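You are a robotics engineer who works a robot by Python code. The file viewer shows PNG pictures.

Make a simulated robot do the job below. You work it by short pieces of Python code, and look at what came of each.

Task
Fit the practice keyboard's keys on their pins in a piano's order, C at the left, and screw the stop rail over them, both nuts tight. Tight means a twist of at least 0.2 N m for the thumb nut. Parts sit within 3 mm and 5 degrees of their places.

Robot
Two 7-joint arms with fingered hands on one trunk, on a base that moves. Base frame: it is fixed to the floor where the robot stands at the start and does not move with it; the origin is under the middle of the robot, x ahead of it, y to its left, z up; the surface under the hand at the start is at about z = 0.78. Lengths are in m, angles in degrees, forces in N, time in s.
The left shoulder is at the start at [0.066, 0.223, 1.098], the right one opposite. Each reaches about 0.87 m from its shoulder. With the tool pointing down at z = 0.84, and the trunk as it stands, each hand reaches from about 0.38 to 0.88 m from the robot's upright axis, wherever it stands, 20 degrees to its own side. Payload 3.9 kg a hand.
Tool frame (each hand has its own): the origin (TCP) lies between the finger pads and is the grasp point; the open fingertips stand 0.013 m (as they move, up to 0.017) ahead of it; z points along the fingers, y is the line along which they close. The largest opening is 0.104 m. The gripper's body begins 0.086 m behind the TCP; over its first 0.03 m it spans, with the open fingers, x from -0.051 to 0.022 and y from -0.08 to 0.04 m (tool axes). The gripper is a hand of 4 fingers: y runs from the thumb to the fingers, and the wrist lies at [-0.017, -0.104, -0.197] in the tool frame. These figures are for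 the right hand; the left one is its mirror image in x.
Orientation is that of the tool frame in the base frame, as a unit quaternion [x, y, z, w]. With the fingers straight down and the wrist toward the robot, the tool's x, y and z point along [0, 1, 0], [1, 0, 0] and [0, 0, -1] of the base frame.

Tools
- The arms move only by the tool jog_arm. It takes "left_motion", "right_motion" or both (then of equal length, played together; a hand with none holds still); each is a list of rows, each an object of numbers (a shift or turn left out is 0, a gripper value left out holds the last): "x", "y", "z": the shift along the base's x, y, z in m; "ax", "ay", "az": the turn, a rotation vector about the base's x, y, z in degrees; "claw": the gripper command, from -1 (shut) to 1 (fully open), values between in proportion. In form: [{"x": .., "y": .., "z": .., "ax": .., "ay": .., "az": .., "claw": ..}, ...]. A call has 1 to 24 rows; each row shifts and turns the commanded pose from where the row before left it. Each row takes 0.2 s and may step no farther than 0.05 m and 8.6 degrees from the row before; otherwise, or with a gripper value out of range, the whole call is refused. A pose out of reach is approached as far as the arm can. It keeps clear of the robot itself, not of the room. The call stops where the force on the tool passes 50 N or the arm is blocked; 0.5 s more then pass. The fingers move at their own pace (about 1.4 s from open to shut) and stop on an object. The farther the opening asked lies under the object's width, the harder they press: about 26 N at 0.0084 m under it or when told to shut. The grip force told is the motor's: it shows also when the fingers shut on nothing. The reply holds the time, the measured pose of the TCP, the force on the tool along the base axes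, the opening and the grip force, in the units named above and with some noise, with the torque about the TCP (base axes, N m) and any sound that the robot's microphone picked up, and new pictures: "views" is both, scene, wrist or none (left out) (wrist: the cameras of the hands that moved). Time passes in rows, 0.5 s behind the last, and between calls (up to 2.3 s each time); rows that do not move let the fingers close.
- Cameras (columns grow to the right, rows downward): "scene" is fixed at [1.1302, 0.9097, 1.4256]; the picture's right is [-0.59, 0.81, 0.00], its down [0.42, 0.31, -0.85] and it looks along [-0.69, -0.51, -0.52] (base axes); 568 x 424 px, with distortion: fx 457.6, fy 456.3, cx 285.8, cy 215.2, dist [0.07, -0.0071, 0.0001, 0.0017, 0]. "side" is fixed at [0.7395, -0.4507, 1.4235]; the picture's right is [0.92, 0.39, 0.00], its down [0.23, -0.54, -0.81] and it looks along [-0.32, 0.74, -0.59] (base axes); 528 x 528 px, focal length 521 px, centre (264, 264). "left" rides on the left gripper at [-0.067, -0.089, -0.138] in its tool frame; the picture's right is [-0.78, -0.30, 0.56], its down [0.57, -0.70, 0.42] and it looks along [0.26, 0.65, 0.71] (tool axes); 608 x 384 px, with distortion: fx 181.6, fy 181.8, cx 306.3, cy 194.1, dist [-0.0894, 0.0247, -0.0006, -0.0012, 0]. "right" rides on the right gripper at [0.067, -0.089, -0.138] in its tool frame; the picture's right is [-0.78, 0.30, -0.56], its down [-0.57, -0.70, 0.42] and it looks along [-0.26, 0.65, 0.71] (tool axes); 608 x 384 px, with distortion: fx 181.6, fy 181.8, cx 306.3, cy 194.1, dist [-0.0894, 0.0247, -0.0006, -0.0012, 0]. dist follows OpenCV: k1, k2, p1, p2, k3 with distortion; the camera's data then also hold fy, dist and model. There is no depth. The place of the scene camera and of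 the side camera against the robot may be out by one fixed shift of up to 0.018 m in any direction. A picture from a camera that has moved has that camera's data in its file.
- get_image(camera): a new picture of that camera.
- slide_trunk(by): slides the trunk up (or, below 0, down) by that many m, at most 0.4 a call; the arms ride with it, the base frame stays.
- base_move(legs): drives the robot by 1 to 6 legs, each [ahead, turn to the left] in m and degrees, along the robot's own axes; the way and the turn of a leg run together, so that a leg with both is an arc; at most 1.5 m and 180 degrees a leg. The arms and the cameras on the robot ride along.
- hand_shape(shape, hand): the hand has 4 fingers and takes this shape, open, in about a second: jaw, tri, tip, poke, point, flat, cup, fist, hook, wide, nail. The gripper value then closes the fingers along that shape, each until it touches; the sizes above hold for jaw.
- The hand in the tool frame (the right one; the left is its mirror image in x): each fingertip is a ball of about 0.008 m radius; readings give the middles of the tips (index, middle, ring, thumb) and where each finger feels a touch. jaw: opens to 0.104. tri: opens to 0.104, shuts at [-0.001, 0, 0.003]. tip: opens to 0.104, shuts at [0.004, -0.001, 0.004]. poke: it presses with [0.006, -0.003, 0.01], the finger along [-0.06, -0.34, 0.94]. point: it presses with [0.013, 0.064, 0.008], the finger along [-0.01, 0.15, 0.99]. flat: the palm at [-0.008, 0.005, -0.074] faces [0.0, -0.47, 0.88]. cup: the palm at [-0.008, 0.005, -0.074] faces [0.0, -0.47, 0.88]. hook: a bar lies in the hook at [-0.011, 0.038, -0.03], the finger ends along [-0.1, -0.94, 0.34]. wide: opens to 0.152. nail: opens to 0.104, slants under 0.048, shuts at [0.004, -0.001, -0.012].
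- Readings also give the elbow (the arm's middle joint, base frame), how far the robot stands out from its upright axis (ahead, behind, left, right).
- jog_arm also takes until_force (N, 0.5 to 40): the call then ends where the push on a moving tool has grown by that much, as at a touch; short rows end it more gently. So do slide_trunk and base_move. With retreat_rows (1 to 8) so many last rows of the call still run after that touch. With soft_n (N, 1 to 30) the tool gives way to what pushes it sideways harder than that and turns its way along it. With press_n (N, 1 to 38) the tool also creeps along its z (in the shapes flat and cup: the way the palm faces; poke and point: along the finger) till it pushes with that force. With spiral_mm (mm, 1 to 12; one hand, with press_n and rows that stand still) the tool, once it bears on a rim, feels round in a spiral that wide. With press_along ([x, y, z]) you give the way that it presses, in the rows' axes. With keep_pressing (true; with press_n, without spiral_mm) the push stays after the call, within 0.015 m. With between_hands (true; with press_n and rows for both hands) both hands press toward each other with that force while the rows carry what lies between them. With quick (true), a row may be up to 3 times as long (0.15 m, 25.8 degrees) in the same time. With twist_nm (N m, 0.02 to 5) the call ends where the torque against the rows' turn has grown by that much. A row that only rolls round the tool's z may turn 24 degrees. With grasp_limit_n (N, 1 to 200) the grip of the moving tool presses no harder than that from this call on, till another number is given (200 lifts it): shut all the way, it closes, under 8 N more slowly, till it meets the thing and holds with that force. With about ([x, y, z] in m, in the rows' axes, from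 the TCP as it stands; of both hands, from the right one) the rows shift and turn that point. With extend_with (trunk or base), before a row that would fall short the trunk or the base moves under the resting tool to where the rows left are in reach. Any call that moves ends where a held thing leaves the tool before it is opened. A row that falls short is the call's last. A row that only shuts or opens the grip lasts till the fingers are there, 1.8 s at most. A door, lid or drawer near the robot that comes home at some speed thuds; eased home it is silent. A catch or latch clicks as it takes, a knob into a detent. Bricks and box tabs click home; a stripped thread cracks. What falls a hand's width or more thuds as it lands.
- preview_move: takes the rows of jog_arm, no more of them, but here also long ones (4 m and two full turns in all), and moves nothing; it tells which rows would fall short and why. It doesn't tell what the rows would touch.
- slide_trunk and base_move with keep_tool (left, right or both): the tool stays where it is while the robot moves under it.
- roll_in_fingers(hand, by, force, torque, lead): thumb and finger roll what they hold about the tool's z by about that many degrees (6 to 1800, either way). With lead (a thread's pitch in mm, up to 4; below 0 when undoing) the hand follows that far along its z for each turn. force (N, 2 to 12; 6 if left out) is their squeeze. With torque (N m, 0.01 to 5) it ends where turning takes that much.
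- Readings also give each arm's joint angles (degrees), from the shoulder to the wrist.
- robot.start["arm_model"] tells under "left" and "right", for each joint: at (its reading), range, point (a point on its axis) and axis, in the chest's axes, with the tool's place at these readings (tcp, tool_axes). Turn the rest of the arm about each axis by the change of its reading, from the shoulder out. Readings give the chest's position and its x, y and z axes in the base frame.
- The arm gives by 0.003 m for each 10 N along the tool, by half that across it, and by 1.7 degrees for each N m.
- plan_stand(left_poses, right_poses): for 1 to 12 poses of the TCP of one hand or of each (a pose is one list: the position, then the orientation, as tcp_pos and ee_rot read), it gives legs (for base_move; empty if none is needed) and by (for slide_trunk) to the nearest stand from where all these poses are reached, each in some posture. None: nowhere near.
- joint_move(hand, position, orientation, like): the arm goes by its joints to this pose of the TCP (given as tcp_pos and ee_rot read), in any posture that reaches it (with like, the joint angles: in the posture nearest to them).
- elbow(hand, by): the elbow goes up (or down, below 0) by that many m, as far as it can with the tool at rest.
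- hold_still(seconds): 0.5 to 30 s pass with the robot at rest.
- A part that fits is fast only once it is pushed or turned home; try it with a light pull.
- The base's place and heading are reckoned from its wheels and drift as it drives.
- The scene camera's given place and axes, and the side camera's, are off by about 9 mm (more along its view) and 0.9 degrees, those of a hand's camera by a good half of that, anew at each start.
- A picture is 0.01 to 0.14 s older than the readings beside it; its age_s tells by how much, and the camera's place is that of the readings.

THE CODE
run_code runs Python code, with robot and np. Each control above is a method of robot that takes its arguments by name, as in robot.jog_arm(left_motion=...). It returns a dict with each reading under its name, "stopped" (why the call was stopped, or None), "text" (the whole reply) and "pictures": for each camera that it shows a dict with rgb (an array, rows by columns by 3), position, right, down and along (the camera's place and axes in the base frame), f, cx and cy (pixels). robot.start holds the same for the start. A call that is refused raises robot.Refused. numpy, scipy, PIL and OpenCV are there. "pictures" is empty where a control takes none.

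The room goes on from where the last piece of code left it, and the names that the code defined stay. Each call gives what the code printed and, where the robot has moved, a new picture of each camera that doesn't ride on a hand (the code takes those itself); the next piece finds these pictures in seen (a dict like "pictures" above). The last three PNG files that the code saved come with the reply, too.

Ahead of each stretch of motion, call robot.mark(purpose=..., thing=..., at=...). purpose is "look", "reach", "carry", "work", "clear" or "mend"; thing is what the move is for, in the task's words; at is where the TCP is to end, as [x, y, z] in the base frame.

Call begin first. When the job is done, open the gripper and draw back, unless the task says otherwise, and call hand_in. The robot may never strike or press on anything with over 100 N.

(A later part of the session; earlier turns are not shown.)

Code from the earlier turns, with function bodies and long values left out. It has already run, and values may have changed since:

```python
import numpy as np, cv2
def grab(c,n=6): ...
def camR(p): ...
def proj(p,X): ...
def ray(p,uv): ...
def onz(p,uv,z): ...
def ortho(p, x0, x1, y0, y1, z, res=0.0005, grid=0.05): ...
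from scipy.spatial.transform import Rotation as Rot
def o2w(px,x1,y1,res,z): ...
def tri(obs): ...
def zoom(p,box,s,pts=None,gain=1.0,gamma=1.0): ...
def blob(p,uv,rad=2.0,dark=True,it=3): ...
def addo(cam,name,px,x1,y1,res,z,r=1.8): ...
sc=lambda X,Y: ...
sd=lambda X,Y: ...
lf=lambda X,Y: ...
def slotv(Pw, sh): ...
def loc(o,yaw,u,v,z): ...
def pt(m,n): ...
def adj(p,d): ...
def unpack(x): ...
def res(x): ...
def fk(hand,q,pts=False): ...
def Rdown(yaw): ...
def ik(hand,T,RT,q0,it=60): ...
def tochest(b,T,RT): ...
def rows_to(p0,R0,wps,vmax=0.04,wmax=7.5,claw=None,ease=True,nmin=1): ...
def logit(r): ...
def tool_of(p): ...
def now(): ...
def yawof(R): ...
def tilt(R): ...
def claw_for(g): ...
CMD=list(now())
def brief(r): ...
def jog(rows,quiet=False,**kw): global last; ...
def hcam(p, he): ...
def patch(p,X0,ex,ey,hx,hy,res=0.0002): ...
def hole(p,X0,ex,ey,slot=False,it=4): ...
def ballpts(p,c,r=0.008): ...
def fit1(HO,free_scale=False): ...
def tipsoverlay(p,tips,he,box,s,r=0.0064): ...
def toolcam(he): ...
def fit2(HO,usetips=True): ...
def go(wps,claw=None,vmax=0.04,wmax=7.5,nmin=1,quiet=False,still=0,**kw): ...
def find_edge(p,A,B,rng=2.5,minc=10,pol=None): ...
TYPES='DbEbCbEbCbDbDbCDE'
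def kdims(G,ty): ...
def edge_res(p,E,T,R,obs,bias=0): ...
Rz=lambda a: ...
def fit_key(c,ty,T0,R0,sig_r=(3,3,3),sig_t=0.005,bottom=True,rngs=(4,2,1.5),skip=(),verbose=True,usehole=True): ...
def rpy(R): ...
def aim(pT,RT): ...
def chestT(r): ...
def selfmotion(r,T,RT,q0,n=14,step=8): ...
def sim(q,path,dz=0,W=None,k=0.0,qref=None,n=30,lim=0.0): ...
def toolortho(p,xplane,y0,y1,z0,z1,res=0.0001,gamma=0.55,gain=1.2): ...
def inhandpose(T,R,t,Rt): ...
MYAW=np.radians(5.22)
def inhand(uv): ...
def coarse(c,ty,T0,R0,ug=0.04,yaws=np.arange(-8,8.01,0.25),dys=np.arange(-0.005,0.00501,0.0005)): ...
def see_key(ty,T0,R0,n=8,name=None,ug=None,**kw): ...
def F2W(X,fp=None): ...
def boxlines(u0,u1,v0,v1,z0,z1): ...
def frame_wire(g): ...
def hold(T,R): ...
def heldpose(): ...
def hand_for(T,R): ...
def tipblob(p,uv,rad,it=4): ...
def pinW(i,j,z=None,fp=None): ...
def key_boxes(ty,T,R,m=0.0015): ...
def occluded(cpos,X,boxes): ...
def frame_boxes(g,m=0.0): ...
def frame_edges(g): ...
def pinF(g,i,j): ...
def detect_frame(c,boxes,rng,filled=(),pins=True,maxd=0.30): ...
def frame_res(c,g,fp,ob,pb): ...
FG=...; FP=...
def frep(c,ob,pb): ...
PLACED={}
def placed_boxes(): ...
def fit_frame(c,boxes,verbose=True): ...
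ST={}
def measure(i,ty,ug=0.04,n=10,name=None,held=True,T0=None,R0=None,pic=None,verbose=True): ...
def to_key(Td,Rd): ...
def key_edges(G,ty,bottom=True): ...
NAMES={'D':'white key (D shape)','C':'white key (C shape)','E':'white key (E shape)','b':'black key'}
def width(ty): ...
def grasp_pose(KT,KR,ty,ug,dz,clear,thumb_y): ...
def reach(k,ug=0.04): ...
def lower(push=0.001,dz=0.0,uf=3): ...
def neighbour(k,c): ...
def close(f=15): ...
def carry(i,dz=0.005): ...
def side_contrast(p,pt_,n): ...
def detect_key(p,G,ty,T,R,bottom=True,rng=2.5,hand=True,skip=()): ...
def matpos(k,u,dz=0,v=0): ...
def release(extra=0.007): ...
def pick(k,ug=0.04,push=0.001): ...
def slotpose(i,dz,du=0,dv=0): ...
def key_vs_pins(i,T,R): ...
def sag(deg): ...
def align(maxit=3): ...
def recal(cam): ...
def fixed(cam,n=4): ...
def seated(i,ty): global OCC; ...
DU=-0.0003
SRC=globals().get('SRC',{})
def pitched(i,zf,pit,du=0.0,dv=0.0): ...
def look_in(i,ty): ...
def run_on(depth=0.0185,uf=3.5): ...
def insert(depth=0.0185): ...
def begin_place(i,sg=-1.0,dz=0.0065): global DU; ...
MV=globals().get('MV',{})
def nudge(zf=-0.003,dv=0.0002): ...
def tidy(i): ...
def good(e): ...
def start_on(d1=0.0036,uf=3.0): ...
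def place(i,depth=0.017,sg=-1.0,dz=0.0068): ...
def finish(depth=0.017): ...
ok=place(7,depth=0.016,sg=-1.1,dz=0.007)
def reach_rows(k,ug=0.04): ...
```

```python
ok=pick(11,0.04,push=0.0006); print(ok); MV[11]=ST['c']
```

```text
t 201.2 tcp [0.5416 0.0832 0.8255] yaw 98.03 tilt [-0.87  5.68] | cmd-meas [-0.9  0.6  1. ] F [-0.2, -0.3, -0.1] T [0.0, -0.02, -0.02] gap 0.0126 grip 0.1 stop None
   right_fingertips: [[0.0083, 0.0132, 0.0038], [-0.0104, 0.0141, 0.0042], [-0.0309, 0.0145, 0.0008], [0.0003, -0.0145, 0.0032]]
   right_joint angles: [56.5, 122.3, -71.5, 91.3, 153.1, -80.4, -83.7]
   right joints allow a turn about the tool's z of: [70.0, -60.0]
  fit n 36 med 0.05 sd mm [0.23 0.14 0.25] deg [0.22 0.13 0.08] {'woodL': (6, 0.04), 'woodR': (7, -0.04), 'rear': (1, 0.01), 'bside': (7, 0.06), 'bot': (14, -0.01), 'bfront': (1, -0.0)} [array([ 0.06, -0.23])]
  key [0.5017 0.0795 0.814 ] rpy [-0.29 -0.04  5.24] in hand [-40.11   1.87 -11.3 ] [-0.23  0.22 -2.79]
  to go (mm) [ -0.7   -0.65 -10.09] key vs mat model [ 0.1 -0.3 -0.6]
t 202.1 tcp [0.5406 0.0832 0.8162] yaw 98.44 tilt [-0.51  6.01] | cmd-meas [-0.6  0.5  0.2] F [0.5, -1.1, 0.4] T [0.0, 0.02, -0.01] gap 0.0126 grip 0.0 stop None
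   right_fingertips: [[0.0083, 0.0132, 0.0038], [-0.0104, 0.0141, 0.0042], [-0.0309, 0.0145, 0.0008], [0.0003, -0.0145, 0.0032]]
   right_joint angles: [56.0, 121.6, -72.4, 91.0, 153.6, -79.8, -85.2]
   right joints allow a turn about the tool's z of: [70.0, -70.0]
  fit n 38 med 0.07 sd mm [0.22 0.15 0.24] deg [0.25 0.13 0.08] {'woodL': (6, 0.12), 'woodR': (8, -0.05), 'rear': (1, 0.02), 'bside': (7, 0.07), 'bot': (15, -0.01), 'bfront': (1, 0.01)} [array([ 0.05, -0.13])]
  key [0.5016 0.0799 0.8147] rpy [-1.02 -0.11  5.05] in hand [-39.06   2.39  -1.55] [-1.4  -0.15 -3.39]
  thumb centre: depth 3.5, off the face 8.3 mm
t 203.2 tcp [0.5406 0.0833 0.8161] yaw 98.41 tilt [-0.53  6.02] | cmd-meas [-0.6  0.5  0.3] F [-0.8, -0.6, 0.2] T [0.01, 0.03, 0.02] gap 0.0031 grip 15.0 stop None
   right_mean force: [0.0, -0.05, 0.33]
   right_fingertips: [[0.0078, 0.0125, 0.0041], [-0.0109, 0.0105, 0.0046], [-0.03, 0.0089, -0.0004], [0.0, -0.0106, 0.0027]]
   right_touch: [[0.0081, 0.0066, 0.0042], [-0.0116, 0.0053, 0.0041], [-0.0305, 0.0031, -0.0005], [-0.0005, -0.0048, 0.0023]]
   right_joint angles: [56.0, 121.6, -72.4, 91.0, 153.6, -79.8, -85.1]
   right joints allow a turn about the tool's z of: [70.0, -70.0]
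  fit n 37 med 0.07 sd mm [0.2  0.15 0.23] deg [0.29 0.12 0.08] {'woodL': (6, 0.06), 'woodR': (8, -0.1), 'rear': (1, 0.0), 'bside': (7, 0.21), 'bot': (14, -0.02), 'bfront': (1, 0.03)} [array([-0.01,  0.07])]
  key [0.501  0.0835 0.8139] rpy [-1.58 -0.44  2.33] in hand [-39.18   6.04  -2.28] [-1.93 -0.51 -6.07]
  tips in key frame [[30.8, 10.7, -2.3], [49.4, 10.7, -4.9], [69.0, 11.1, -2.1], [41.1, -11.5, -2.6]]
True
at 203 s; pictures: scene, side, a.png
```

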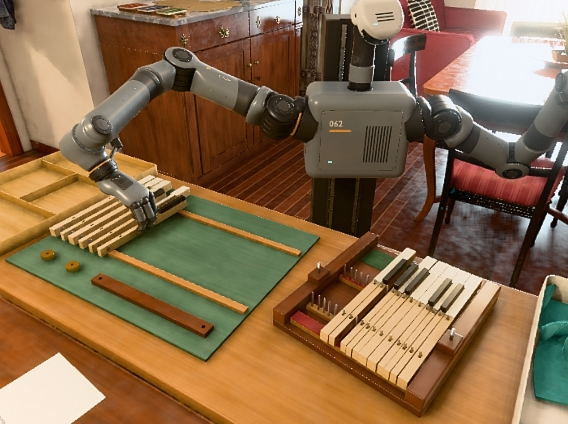

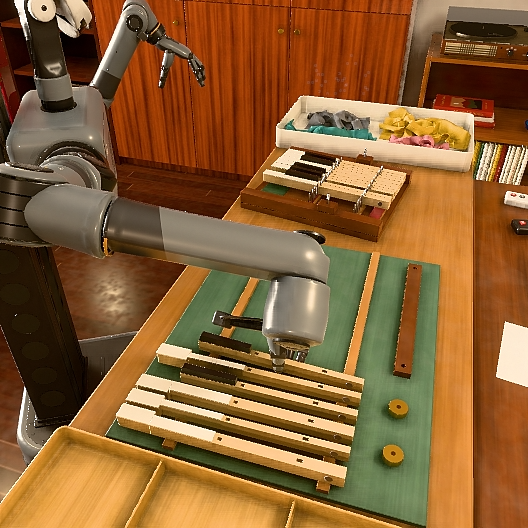

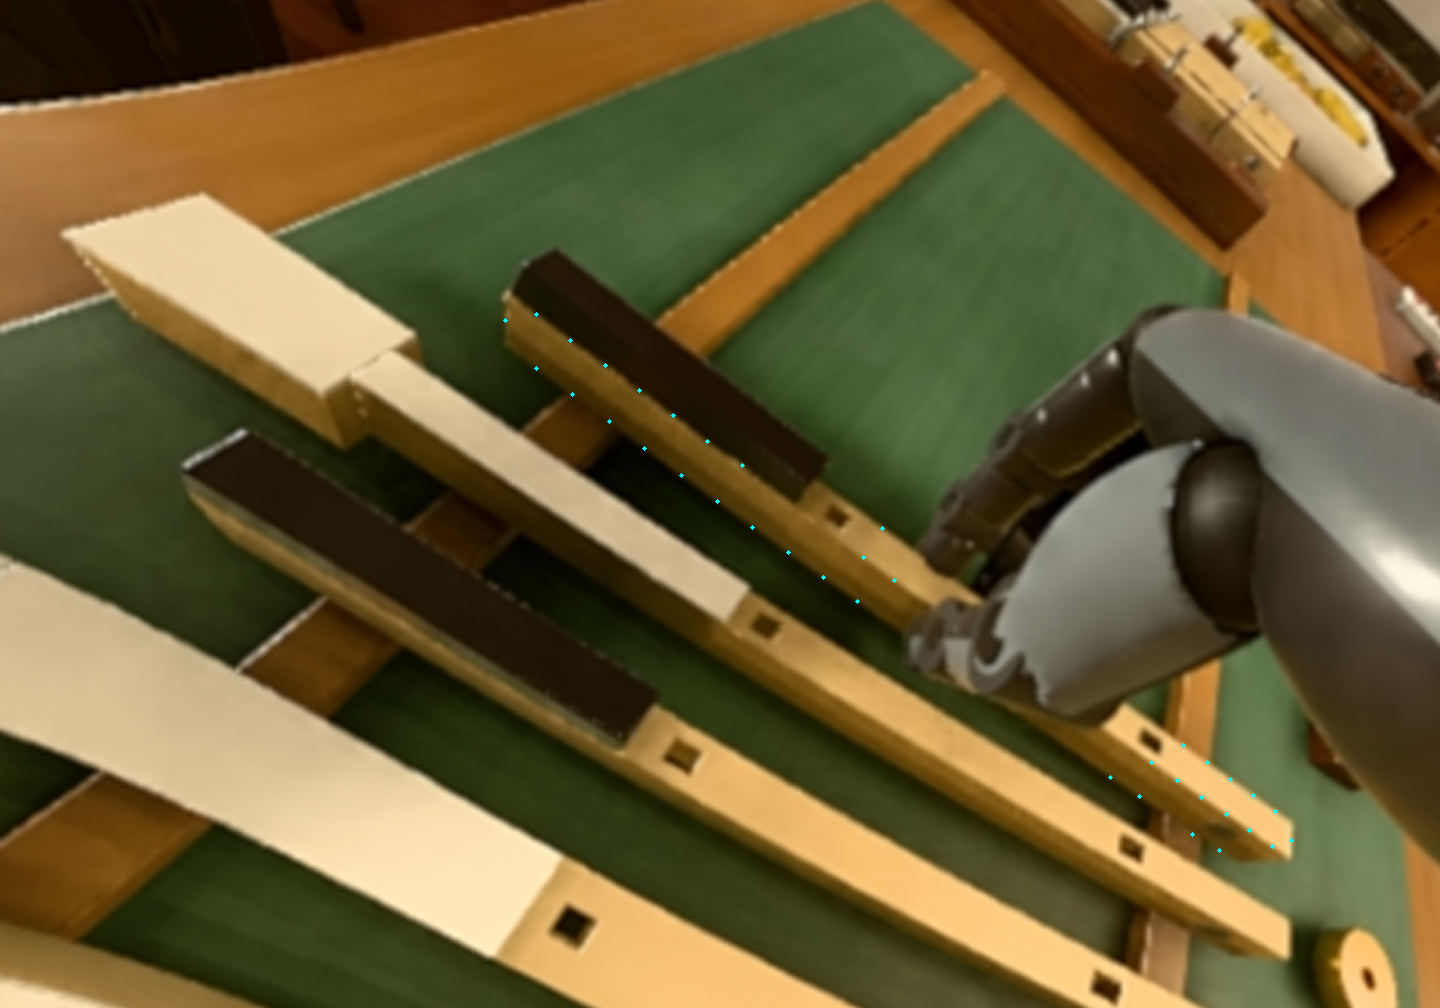

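```python
ok=place(13,depth=0.0185,sg=-0.8,dz=0.007); print(ok)
```

```text
t 207.9 tcp [0.47   0.6037 0.8655] yaw 91.72 tilt [1.86 6.9 ] | cmd-meas [-1.4  1.2  1.5] F [0.2, 0.3, 0.9] T [-0.01, -0.03, 0.0] gap 0.0037 grip 15.0 stop None
   right_fingertips: [[0.0083, 0.0113, 0.0037], [-0.0119, 0.01, 0.0021], [-0.03, 0.0089, -0.0004], [0.0, -0.0106, 0.0027]]
   right_touch: [[0.0079, 0.0062, 0.004], [-0.0117, 0.0053, 0.0035], [-0.0304, 0.0026, 0.0004], [-0.0005, -0.0051, 0.0028]]
   right_joint angles: [79.1, 64.2, -63.0, 100.0, 105.0, -57.5, -2.7]
   right joints allow a turn about the tool's z of: [180.0, -80.0]
  fit n 36 med 0.04 sd mm [0.21 0.15 0.24] deg [0.23 0.13 0.08] {'woodL': (6, 0.04), 'woodR': (8, -0.07), 'rear': (1, 0.01), 'bside': (7, 0.01), 'bot': (13, -0.01), 'bfront': (1, 0.02)} [array([-0.04,  0.1 ])]
  frame: edges 27 pins 6 cam corr [-0.7   0.89 -0.82] [ 0.02  0.07 -0.1 ] sd [0.49 0.3  0.23] med px 0.12
  in hand [-38.75   5.56  -2.51] [-0.9  -1.   -5.87] | holes-pins (u,v,z): front [ 1.84 -1.14  5.33] back [ 1.84 -1.23  5.08] rpy [ 1.09  0.13 -0.05]
  in hand [-38.66   5.53  -2.52] [-0.96 -0.89 -5.74] | holes-pins (u,v,z): front [-0.27  1.28  2.55] back [-0.27  1.32  2.25] rpy [0.29 0.15 0.02]
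  in hand [-38.71   5.03  -2.29] [-1.12 -0.34 -4.78] | holes-pins (u,v,z): front [-0.34 -0.43  1.94] back [-0.36  1.56  1.12] rpy [-0.15  0.42  1.04]
  in hand [-38.72   5.    -2.24] [-1.13 -0.32 -4.76] | holes-pins (u,v,z): front [-1.37 -0.5   0.58] back [-1.37 -0.43 -0.38] rpy [-0.31  0.5   0.04]
  not lined up
False
at 210 s; pictures: scene, side, a.png
```

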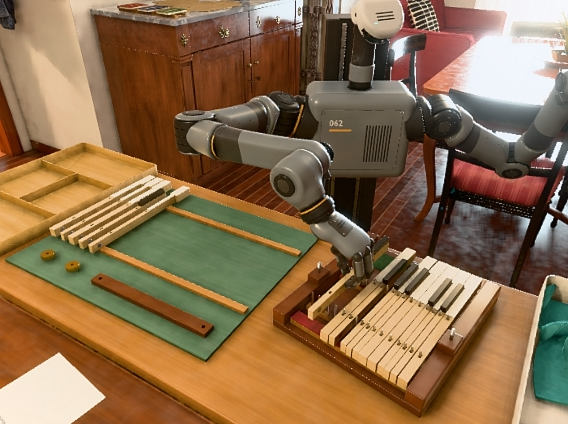

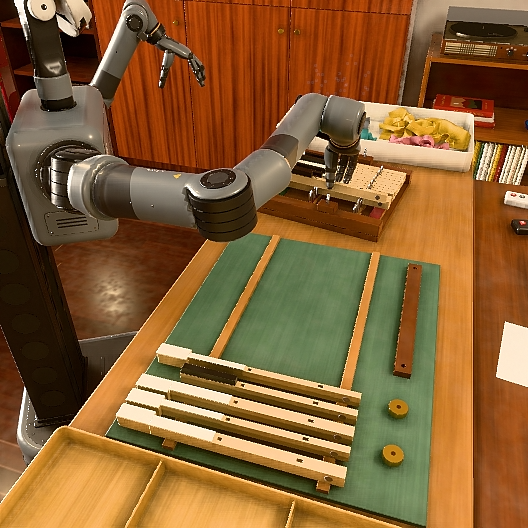

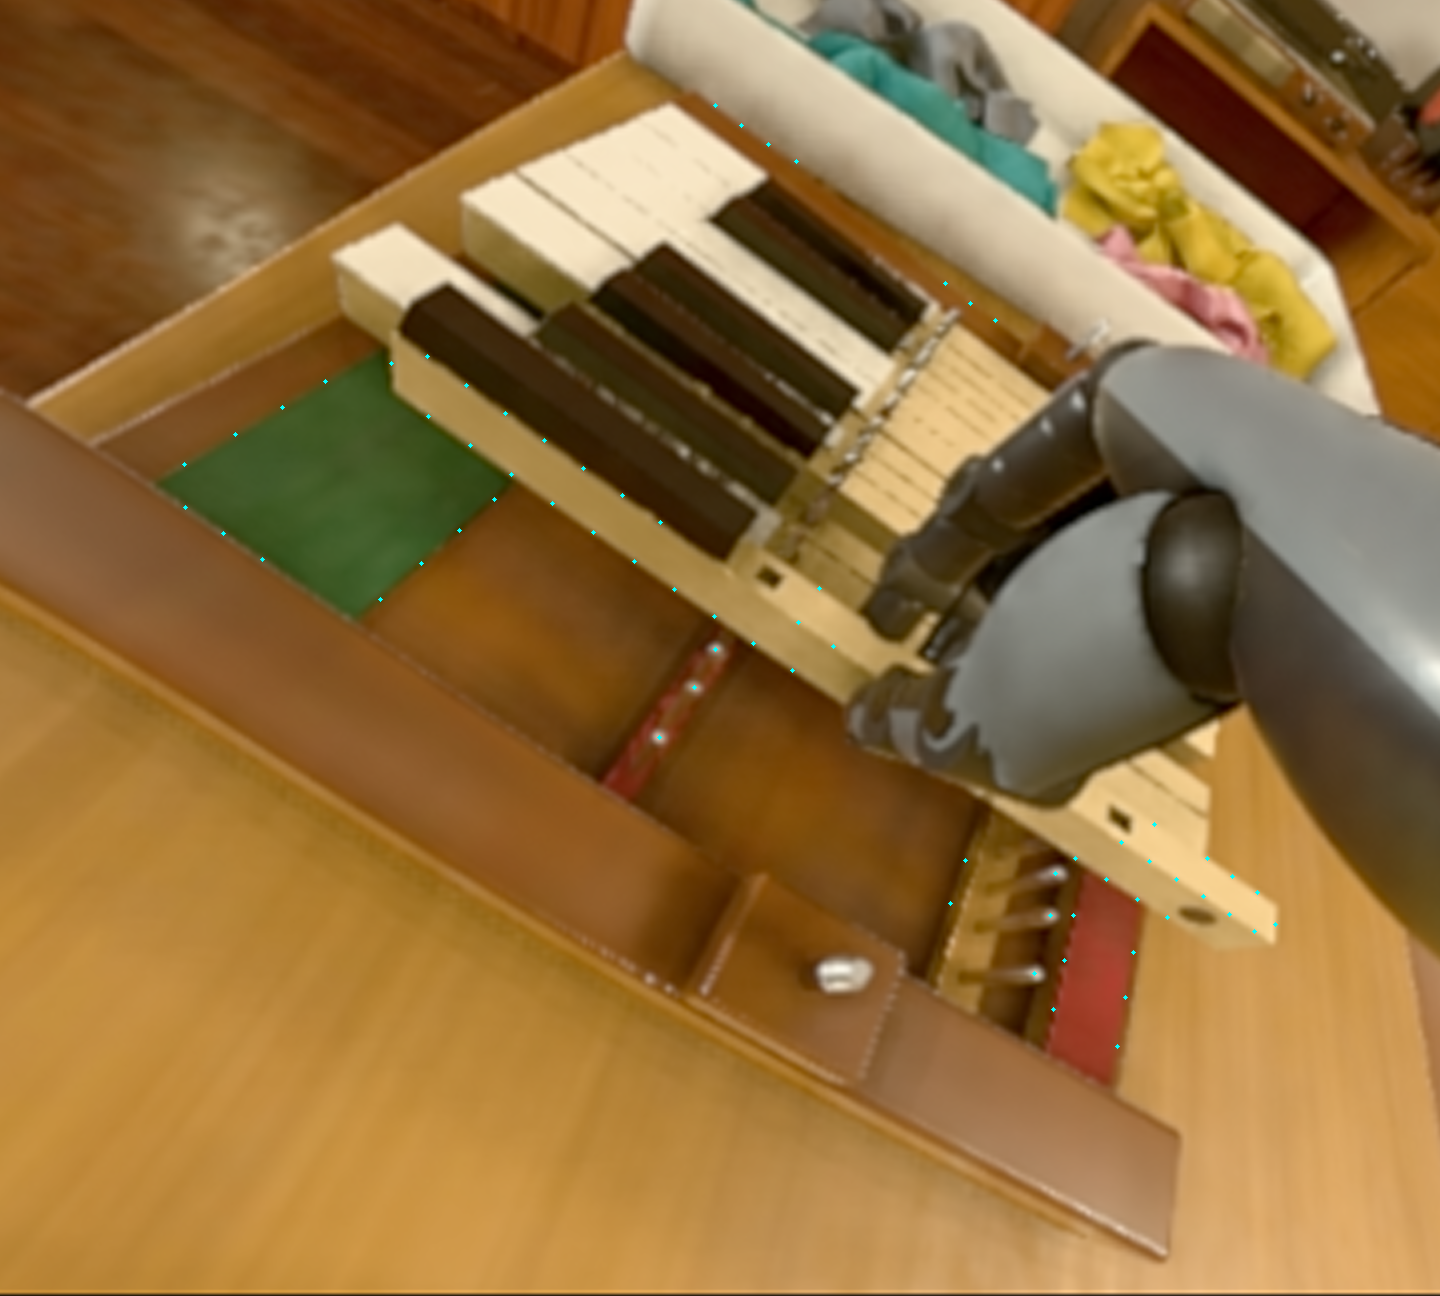

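```python
ok=start_on(); print(ok)
if ok: print(finish(0.0185))
```

```text
in hand [-38.69   4.99  -2.26] [-1.18 -0.38 -4.73] | holes-pins (u,v,z): front [ 0.49  0.35 -3.  ] back [ 0.48  0.56 -3.87] rpy [-0.3   0.45  0.11]
True
  inserted: front [  0.3   0.2 -17.3] back [  0.3   0.5 -18.6] shift in hand [ 0.2 -0.1  0.3] [0.  0.2 0. ] n 23 F [-0.1, 0.6, 0.0] 
  after release: front [ -1.3  -0.1 -32.1] back [ -1.3   0.2 -31.8] [-0.2 -0.2  0.1] n 39 SEATED
True
at 214 s; pictures: scene, side, a.png, b.png
```

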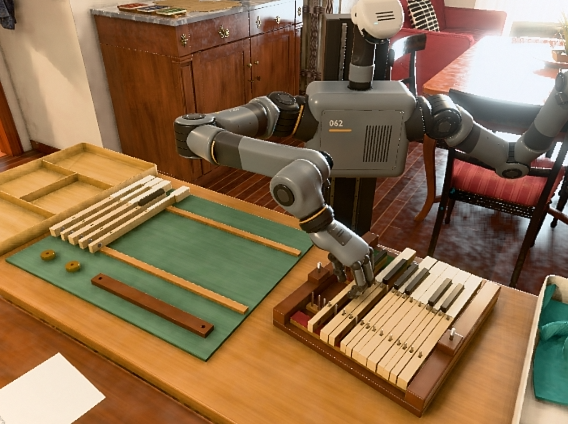

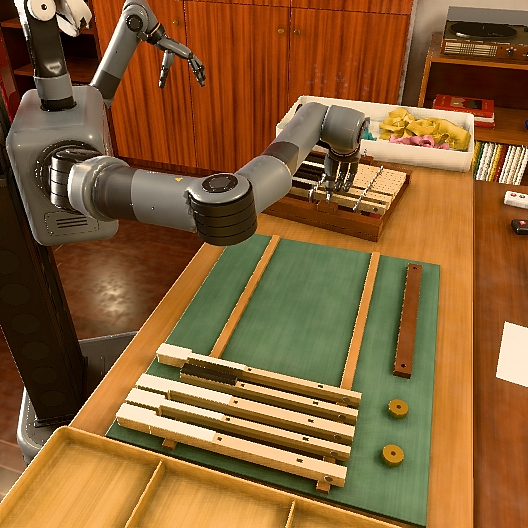

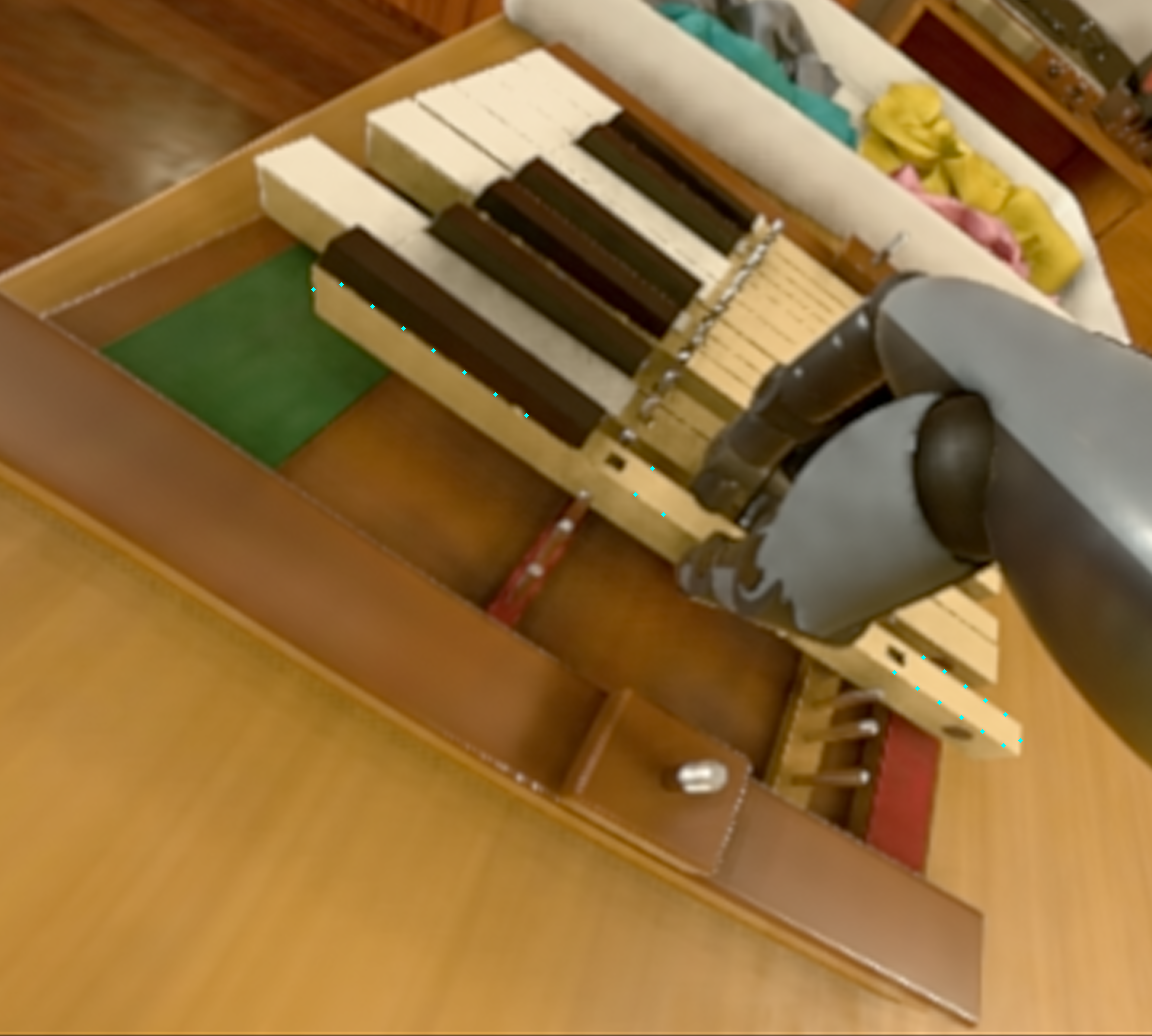

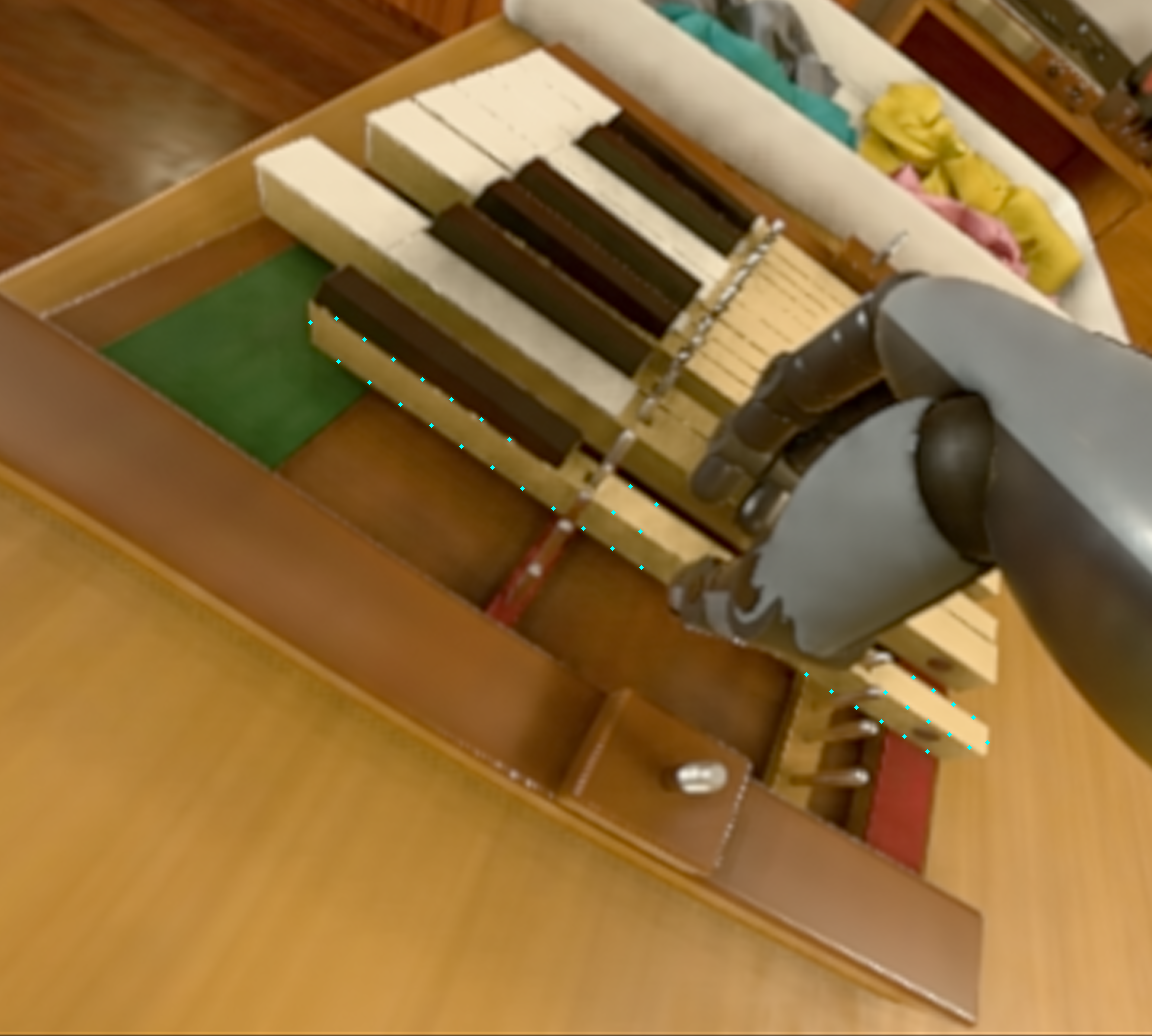

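```python
SRC['align']='''
def align(maxit=2):
    i=ST['i']; ty=TYPES[ST['k']]; e=ST['e']
    for it in range(maxit):
        if good(e) and e[:,2].mean()<3.5: return True
        dz=0.0018 if it==0 else 0.0009
        f=ST['ug']/0.110; m=(e[0,:2]*(1-f)+e[1,:2]*f)/1000*0.35      # the arm overshoots small steps: take out two thirds
        r=go([to_key(*slotpose(i,dz,du=m[0],dv=m[1]))],vmax=0.003,still=1,until_force=2.5,quiet=True)
        if r['stopped']: brief(r); e=measure(i,ty,ST['ug'],pic='a.png'); return False
        e=measure(i,ty,ST['ug'],pic='a.png',verbose=False)
    m=e[:,:2].mean(0)
    return abs(e[0,1]-e[1,1])<=1.5 and abs(m[1])<=1.4 and abs(m[0])<=1.6 and abs(ST['ang'][0])<1.5 and abs(ST['ang'][1])<1.0
'''
exec(SRC['align'],globals())
ok=pick(12,0.04,push=0.0006); print(ok); MV[12]=ST['c']
```

```text
t 217.5 tcp [0.5451 0.0526 0.8246] yaw 98.00 tilt [-0.59  5.95] | cmd-meas [-1.4 -0.7  1.9] F [0.3, 0.1, -0.4] T [0.01, 0.01, 0.01] gap 0.0107 grip 0.0 stop None
   right_fingertips: [[0.0085, 0.0144, 0.0037], [-0.0111, 0.0142, 0.0042], [-0.031, 0.0135, -0.0001], [0.0002, -0.0146, 0.0043]]
   right_joint angles: [53.2, 122.2, -71.0, 86.0, 154.9, -83.6, -88.3]
   right joints allow a turn about the tool's z of: [70.0, -60.0]
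  fit n 50 med 0.03 sd mm [0.13 0.08 0.12] deg [0.21 0.06 0.04] {'woodL': (6, -0.01), 'tailL': (9, 0.07), 'headL': (5, 0.01), 'woodR': (7, -0.02), 'rear': (1, 0.01), 'front': (2, -0.01), 'plate': (1, 0.05), 'bot': (15, 0.01), 'both': (4, -0.06)} [array([-0. , -0.2])]
  key [0.5055 0.0483 0.8141] rpy [-0.34  0.08  5.27] in hand [-39.78   1.17 -10.46] [-0.59  0.09 -2.73]
  to go (mm) [-0.38 -0.71 -9.07] key vs mat model [ 1.   0.4 -0.5]
t 218.5 tcp [0.5445 0.0513 0.8169] yaw 98.45 tilt [-1.02  5.5 ] | cmd-meas [-1.2  0.5  0.5] F [0.6, -0.8, -0.1] T [-0.03, 0.01, 0.0] gap 0.0107 grip 0.0 stop None
   right_fingertips: [[0.0085, 0.0144, 0.0037], [-0.0111, 0.0142, 0.0042], [-0.031, 0.0135, -0.0001], [0.0002, -0.0146, 0.0043]]
   right_joint angles: [52.8, 121.8, -71.6, 86.5, 154.5, -82.6, -89.2]
   right joints allow a turn about the tool's z of: [70.0, -60.0]
  fit n 50 med 0.04 sd mm [0.13 0.09 0.11] deg [0.24 0.06 0.04] {'woodL': (6, -0.0), 'tailL': (9, 0.06), 'headL': (5, -0.04), 'woodR': (7, -0.03), 'rear': (1, 0.0), 'front': (2, -0.01), 'plate': (1, -0.04), 'bot': (15, 0.02), 'both': (4, -0.08)} [array([0.33, 0.01])]
  key [0.5051 0.0475 0.8152] rpy [-1.3  -0.13  5.18] in hand [-39.54   2.1   -1.44] [-1.13  0.29 -3.27]
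  thumb centre: depth 4.3, off the face 8.5 mm
t 219.7 tcp [0.5445 0.0514 0.8168] yaw 98.46 tilt [-1.03  5.48] | cmd-meas [-1.2  0.5  0.6] F [-0.2, -0.5, 0.4] T [0.0, 0.02, 0.02] gap 0.0021 grip 14.8 stop None
   right_mean force: [0.04, -0.04, 0.06]
   right_fingertips: [[0.0076, 0.0098, 0.0045], [-0.011, 0.0093, 0.0045], [-0.0306, 0.0072, 0.0015], [-0.0002, -0.0111, 0.0025]]
   right_touch: [[0.0077, 0.005, 0.004], [-0.0107, 0.0042, 0.0042], [-0.0287, 0.0024, 0.0004], [-0.0007, -0.0063, 0.0035]]
   right_joint angles: [52.8, 121.9, -71.6, 86.5, 154.5, -82.6, -89.2]
   right joints allow a turn about the tool's z of: [70.0, -60.0]
  fit n 51 med 0.03 sd mm [0.15 0.09 0.11] deg [0.23 0.06 0.05] {'woodL': (6, 0.02), 'tailL': (9, 0.04), 'headL': (5, -0.04), 'woodR': (8, -0.02), 'rear': (1, 0.01), 'front': (2, 0.0), 'plate': (1, -0.05), 'bot': (15, 0.01), 'both': (4, -0.02)} [array([0.8 , 0.83])]
  key [0.5052 0.0503 0.8153] rpy [-2.73 -0.04  2.96] in hand [-39.06   4.79  -1.17] [-2.56  0.41 -5.5 ]
  tips in key frame [[31.1, 9.0, -3.3], [49.5, 10.4, -5.1], [69.5, 10.1, -4.0], [41.0, -11.1, -3.0]]
True
at 220 s; pictures: scene, side, a.png
```

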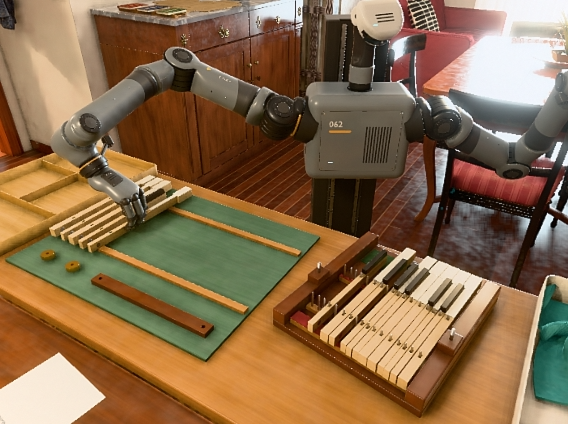

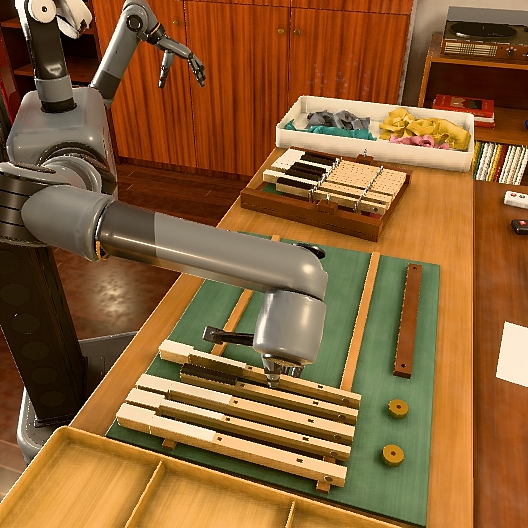

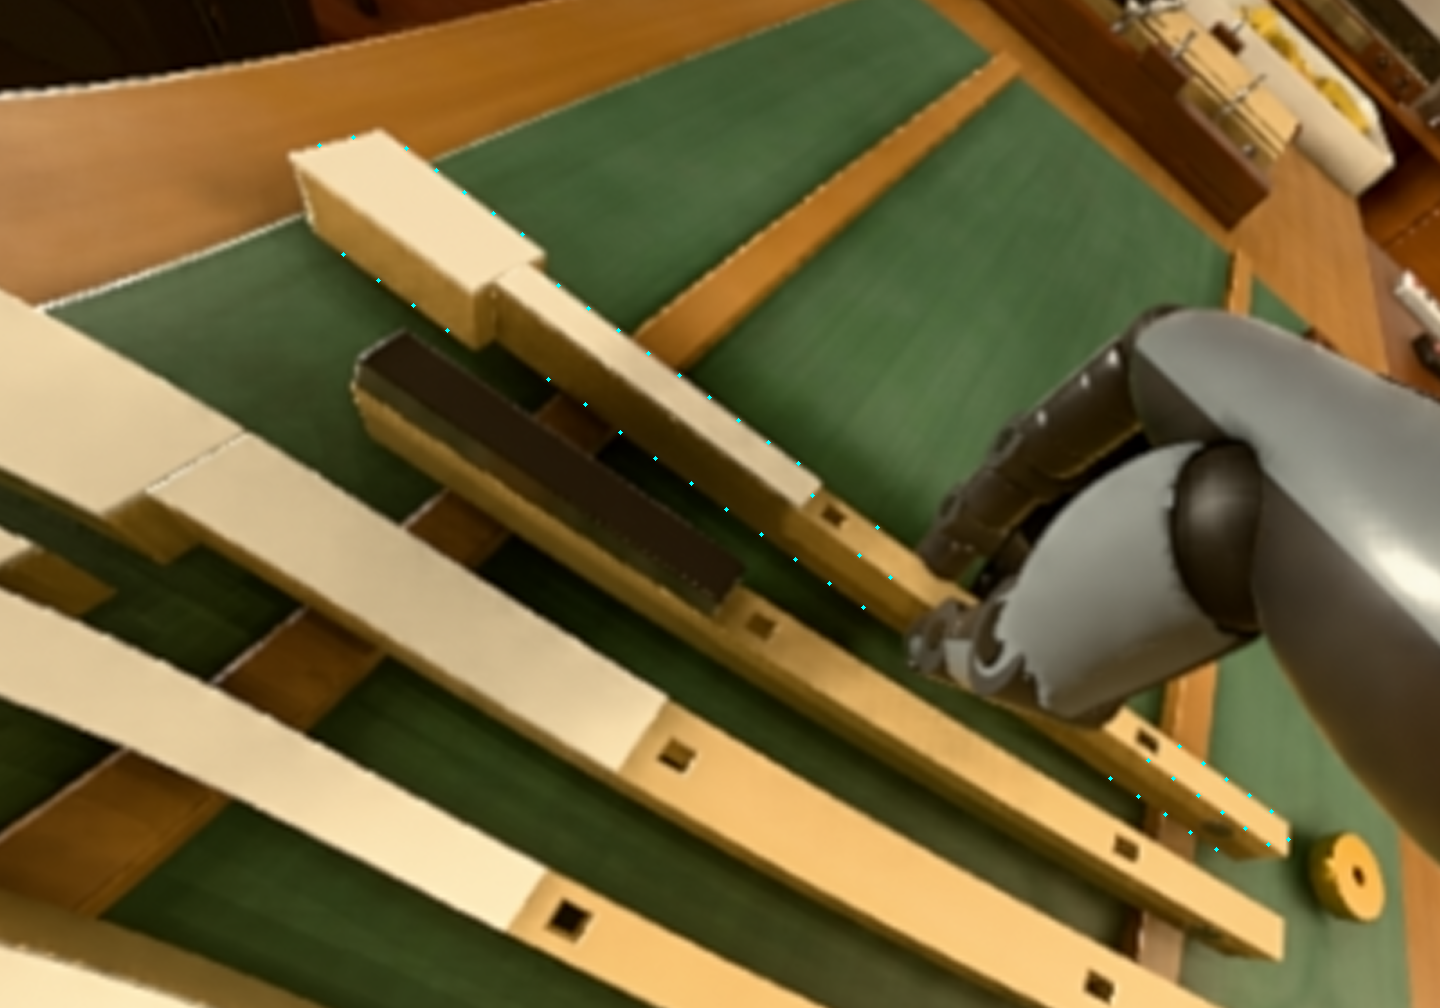

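```python
ok=begin_place(9,sg=-0.9,dz=0.007); print(ok)
def headv(i,T,R,u=-0.148):
    Rf=Rz(FP[2]); X=T+R@np.array([u,0,0]); return (Rf.T@(X-F2W([u,slotv(FG['Pw'],FG['sh'])[i],0])))[1]*1000
for j in (7,11): print(j,round(headv(j,*PLACED[j][1:]),2))
print('held',round(headv(9,ST['T'],ST['R']),2))
```

```text
t 225.4 tcp [0.4722 0.6653 0.8649] yaw 91.25 tilt [2.65 6.21] | cmd-meas [ 0.  -1.   1.7] F [0.3, 0.8, -0.7] T [0.02, -0.02, -0.02] gap 0.0023 grip 15.5 stop None
   right_fingertips: [[0.0076, 0.0098, 0.0045], [-0.011, 0.0093, 0.0045], [-0.0302, 0.0069, 0.0005], [-0.0002, -0.0111, 0.0025]]
   right_touch: [[0.008, 0.0059, 0.0044], [-0.0113, 0.0031, 0.0043], [-0.0289, 0.0012, 0.0002], [-0.0007, -0.0058, 0.0033]]
   right_joint angles: [82.4, 52.7, -64.0, 88.5, 101.2, -58.2, -2.1]
   right joints allow a turn about the tool's z of: [150.0, -60.0]
  fit n 49 med 0.05 sd mm [0.15 0.09 0.11] deg [0.25 0.06 0.04] {'woodL': (5, -0.03), 'tailL': (9, 0.09), 'headL': (4, -0.07), 'woodR': (8, -0.03), 'rear': (1, -0.0), 'front': (2, -0.0), 'plate': (1, -0.05), 'bot': (15, 0.01), 'both': (4, -0.01)} [array([0.37, 0.06])]
  frame: edges 21 pins 7 cam corr [ 0.24 -0.25 -1.16] [ 0.17 -0.01 -0.03] sd [0.3  0.23 0.17] med px 0.08
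  in hand [-39.04   5.15  -2.01] [-1.75 -0.54 -6.12] | holes-pins (u,v,z): front [0.92 1.07 4.75] back [ 0.92 -0.27  4.91] rpy [ 1.17 -0.08 -0.7 ]
  in hand [-39.22   5.74  -1.99] [-1.65 -0.85 -7.01] | holes-pins (u,v,z): front [0.91 0.72 2.56] back [ 0.89 -1.38  3.12] rpy [ 0.07 -0.29 -1.09]
  in hand [-39.21   5.57  -1.98] [-1.72 -0.77 -6.69] | holes-pins (u,v,z): front [-0.3   0.1   0.68] back [-0.3   0.73  0.83] rpy [-0.15 -0.08  0.33]
  in hand [-39.13   6.07  -2.04] [-1.05 -0.65 -7.08] | holes-pins (u,v,z): front [-0.88  0.09 -4.95] back [-0.88  0.   -5.19] rpy [ 0.48  0.12 -0.05]
True
7 0.44
11 -0.38
held 0.05
at 228 s; pictures: scene, side, a.png
```

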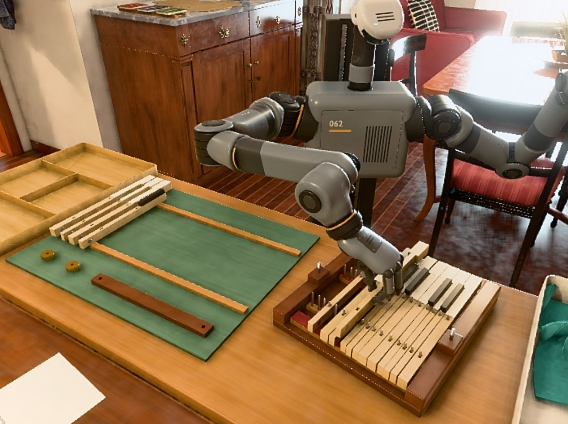

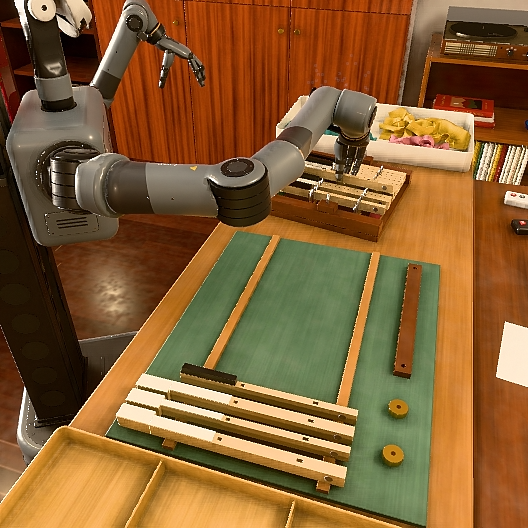

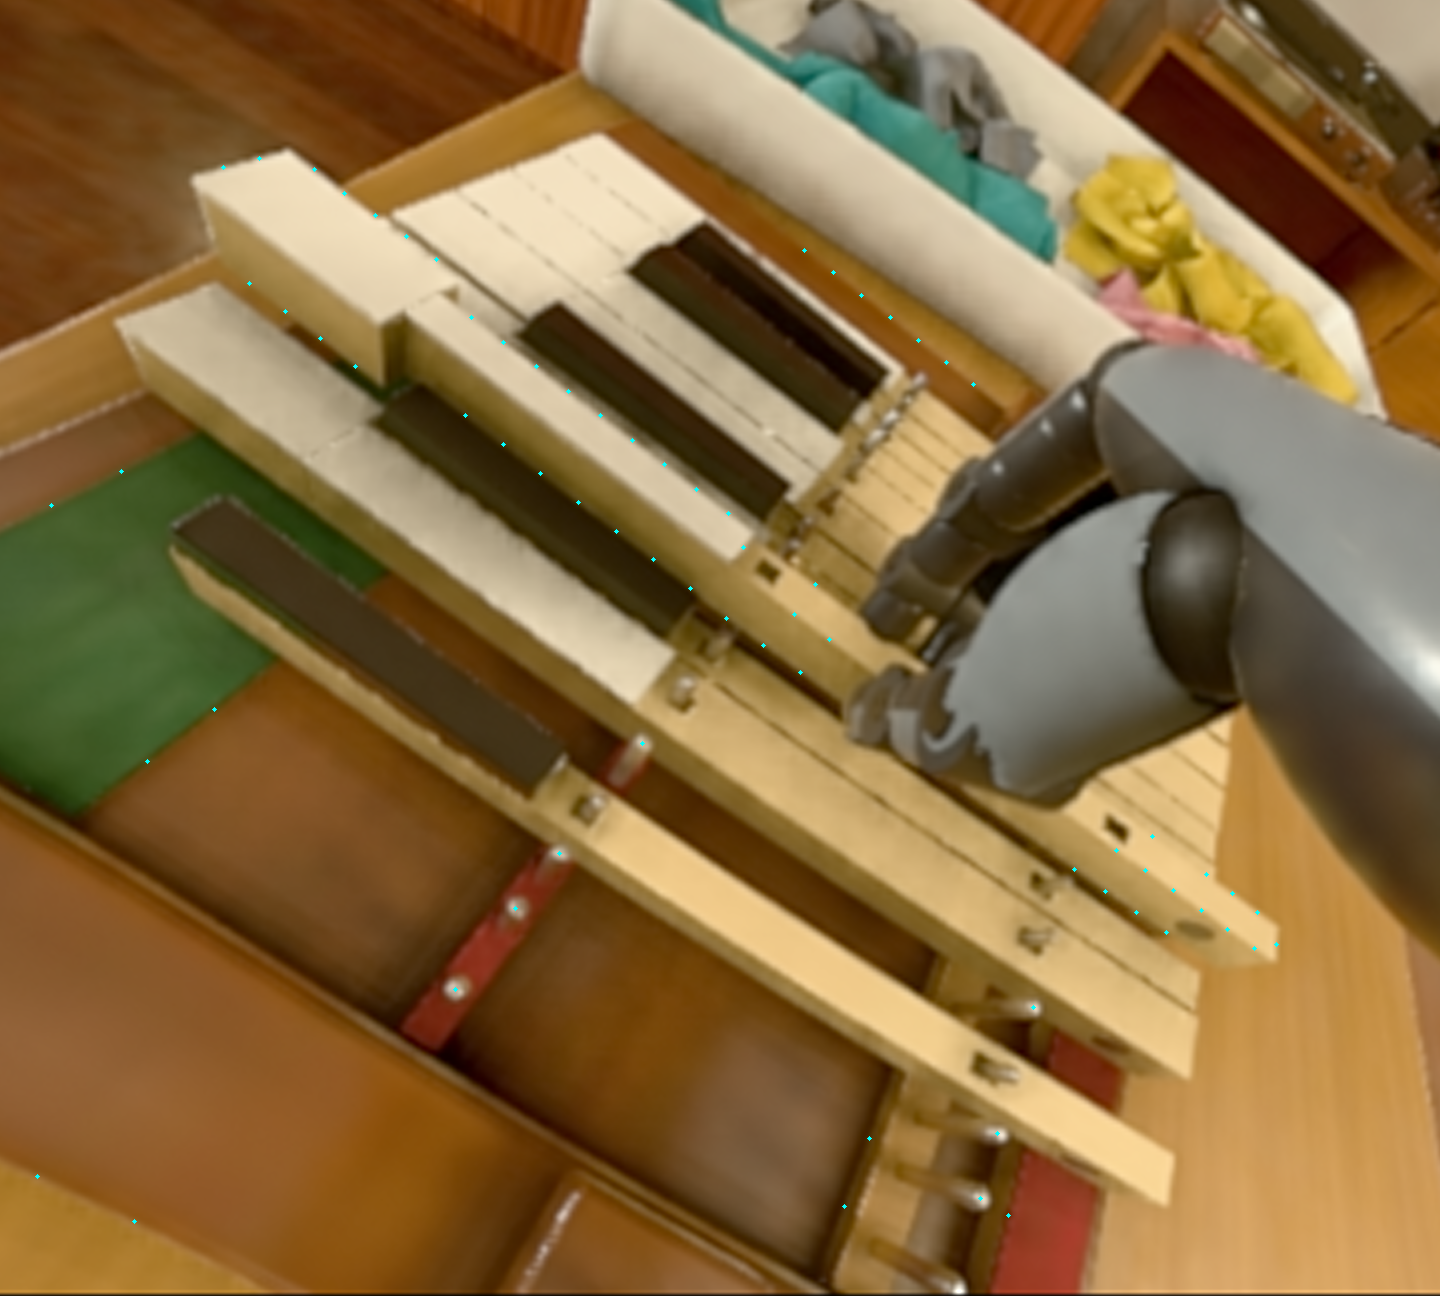

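```python
print(finish(0.0172))
```

```text
inserted: front [ -0.8   0.2 -16.6] back [ -0.8  -0.  -16.7] shift in hand [-0.3  0.2 -0. ] [-0.1 -0.  -0.1] n 32 F [-0.3, 0.4, 0.2] 
  after release: front [ -0.1  -2.3 -32.2] back [ -0.1  -2.5 -32.3] [-8.5  0.1 -0.1] n 30 SEATED
True
at 231 s; pictures: scene, side, a.png, b.png
```

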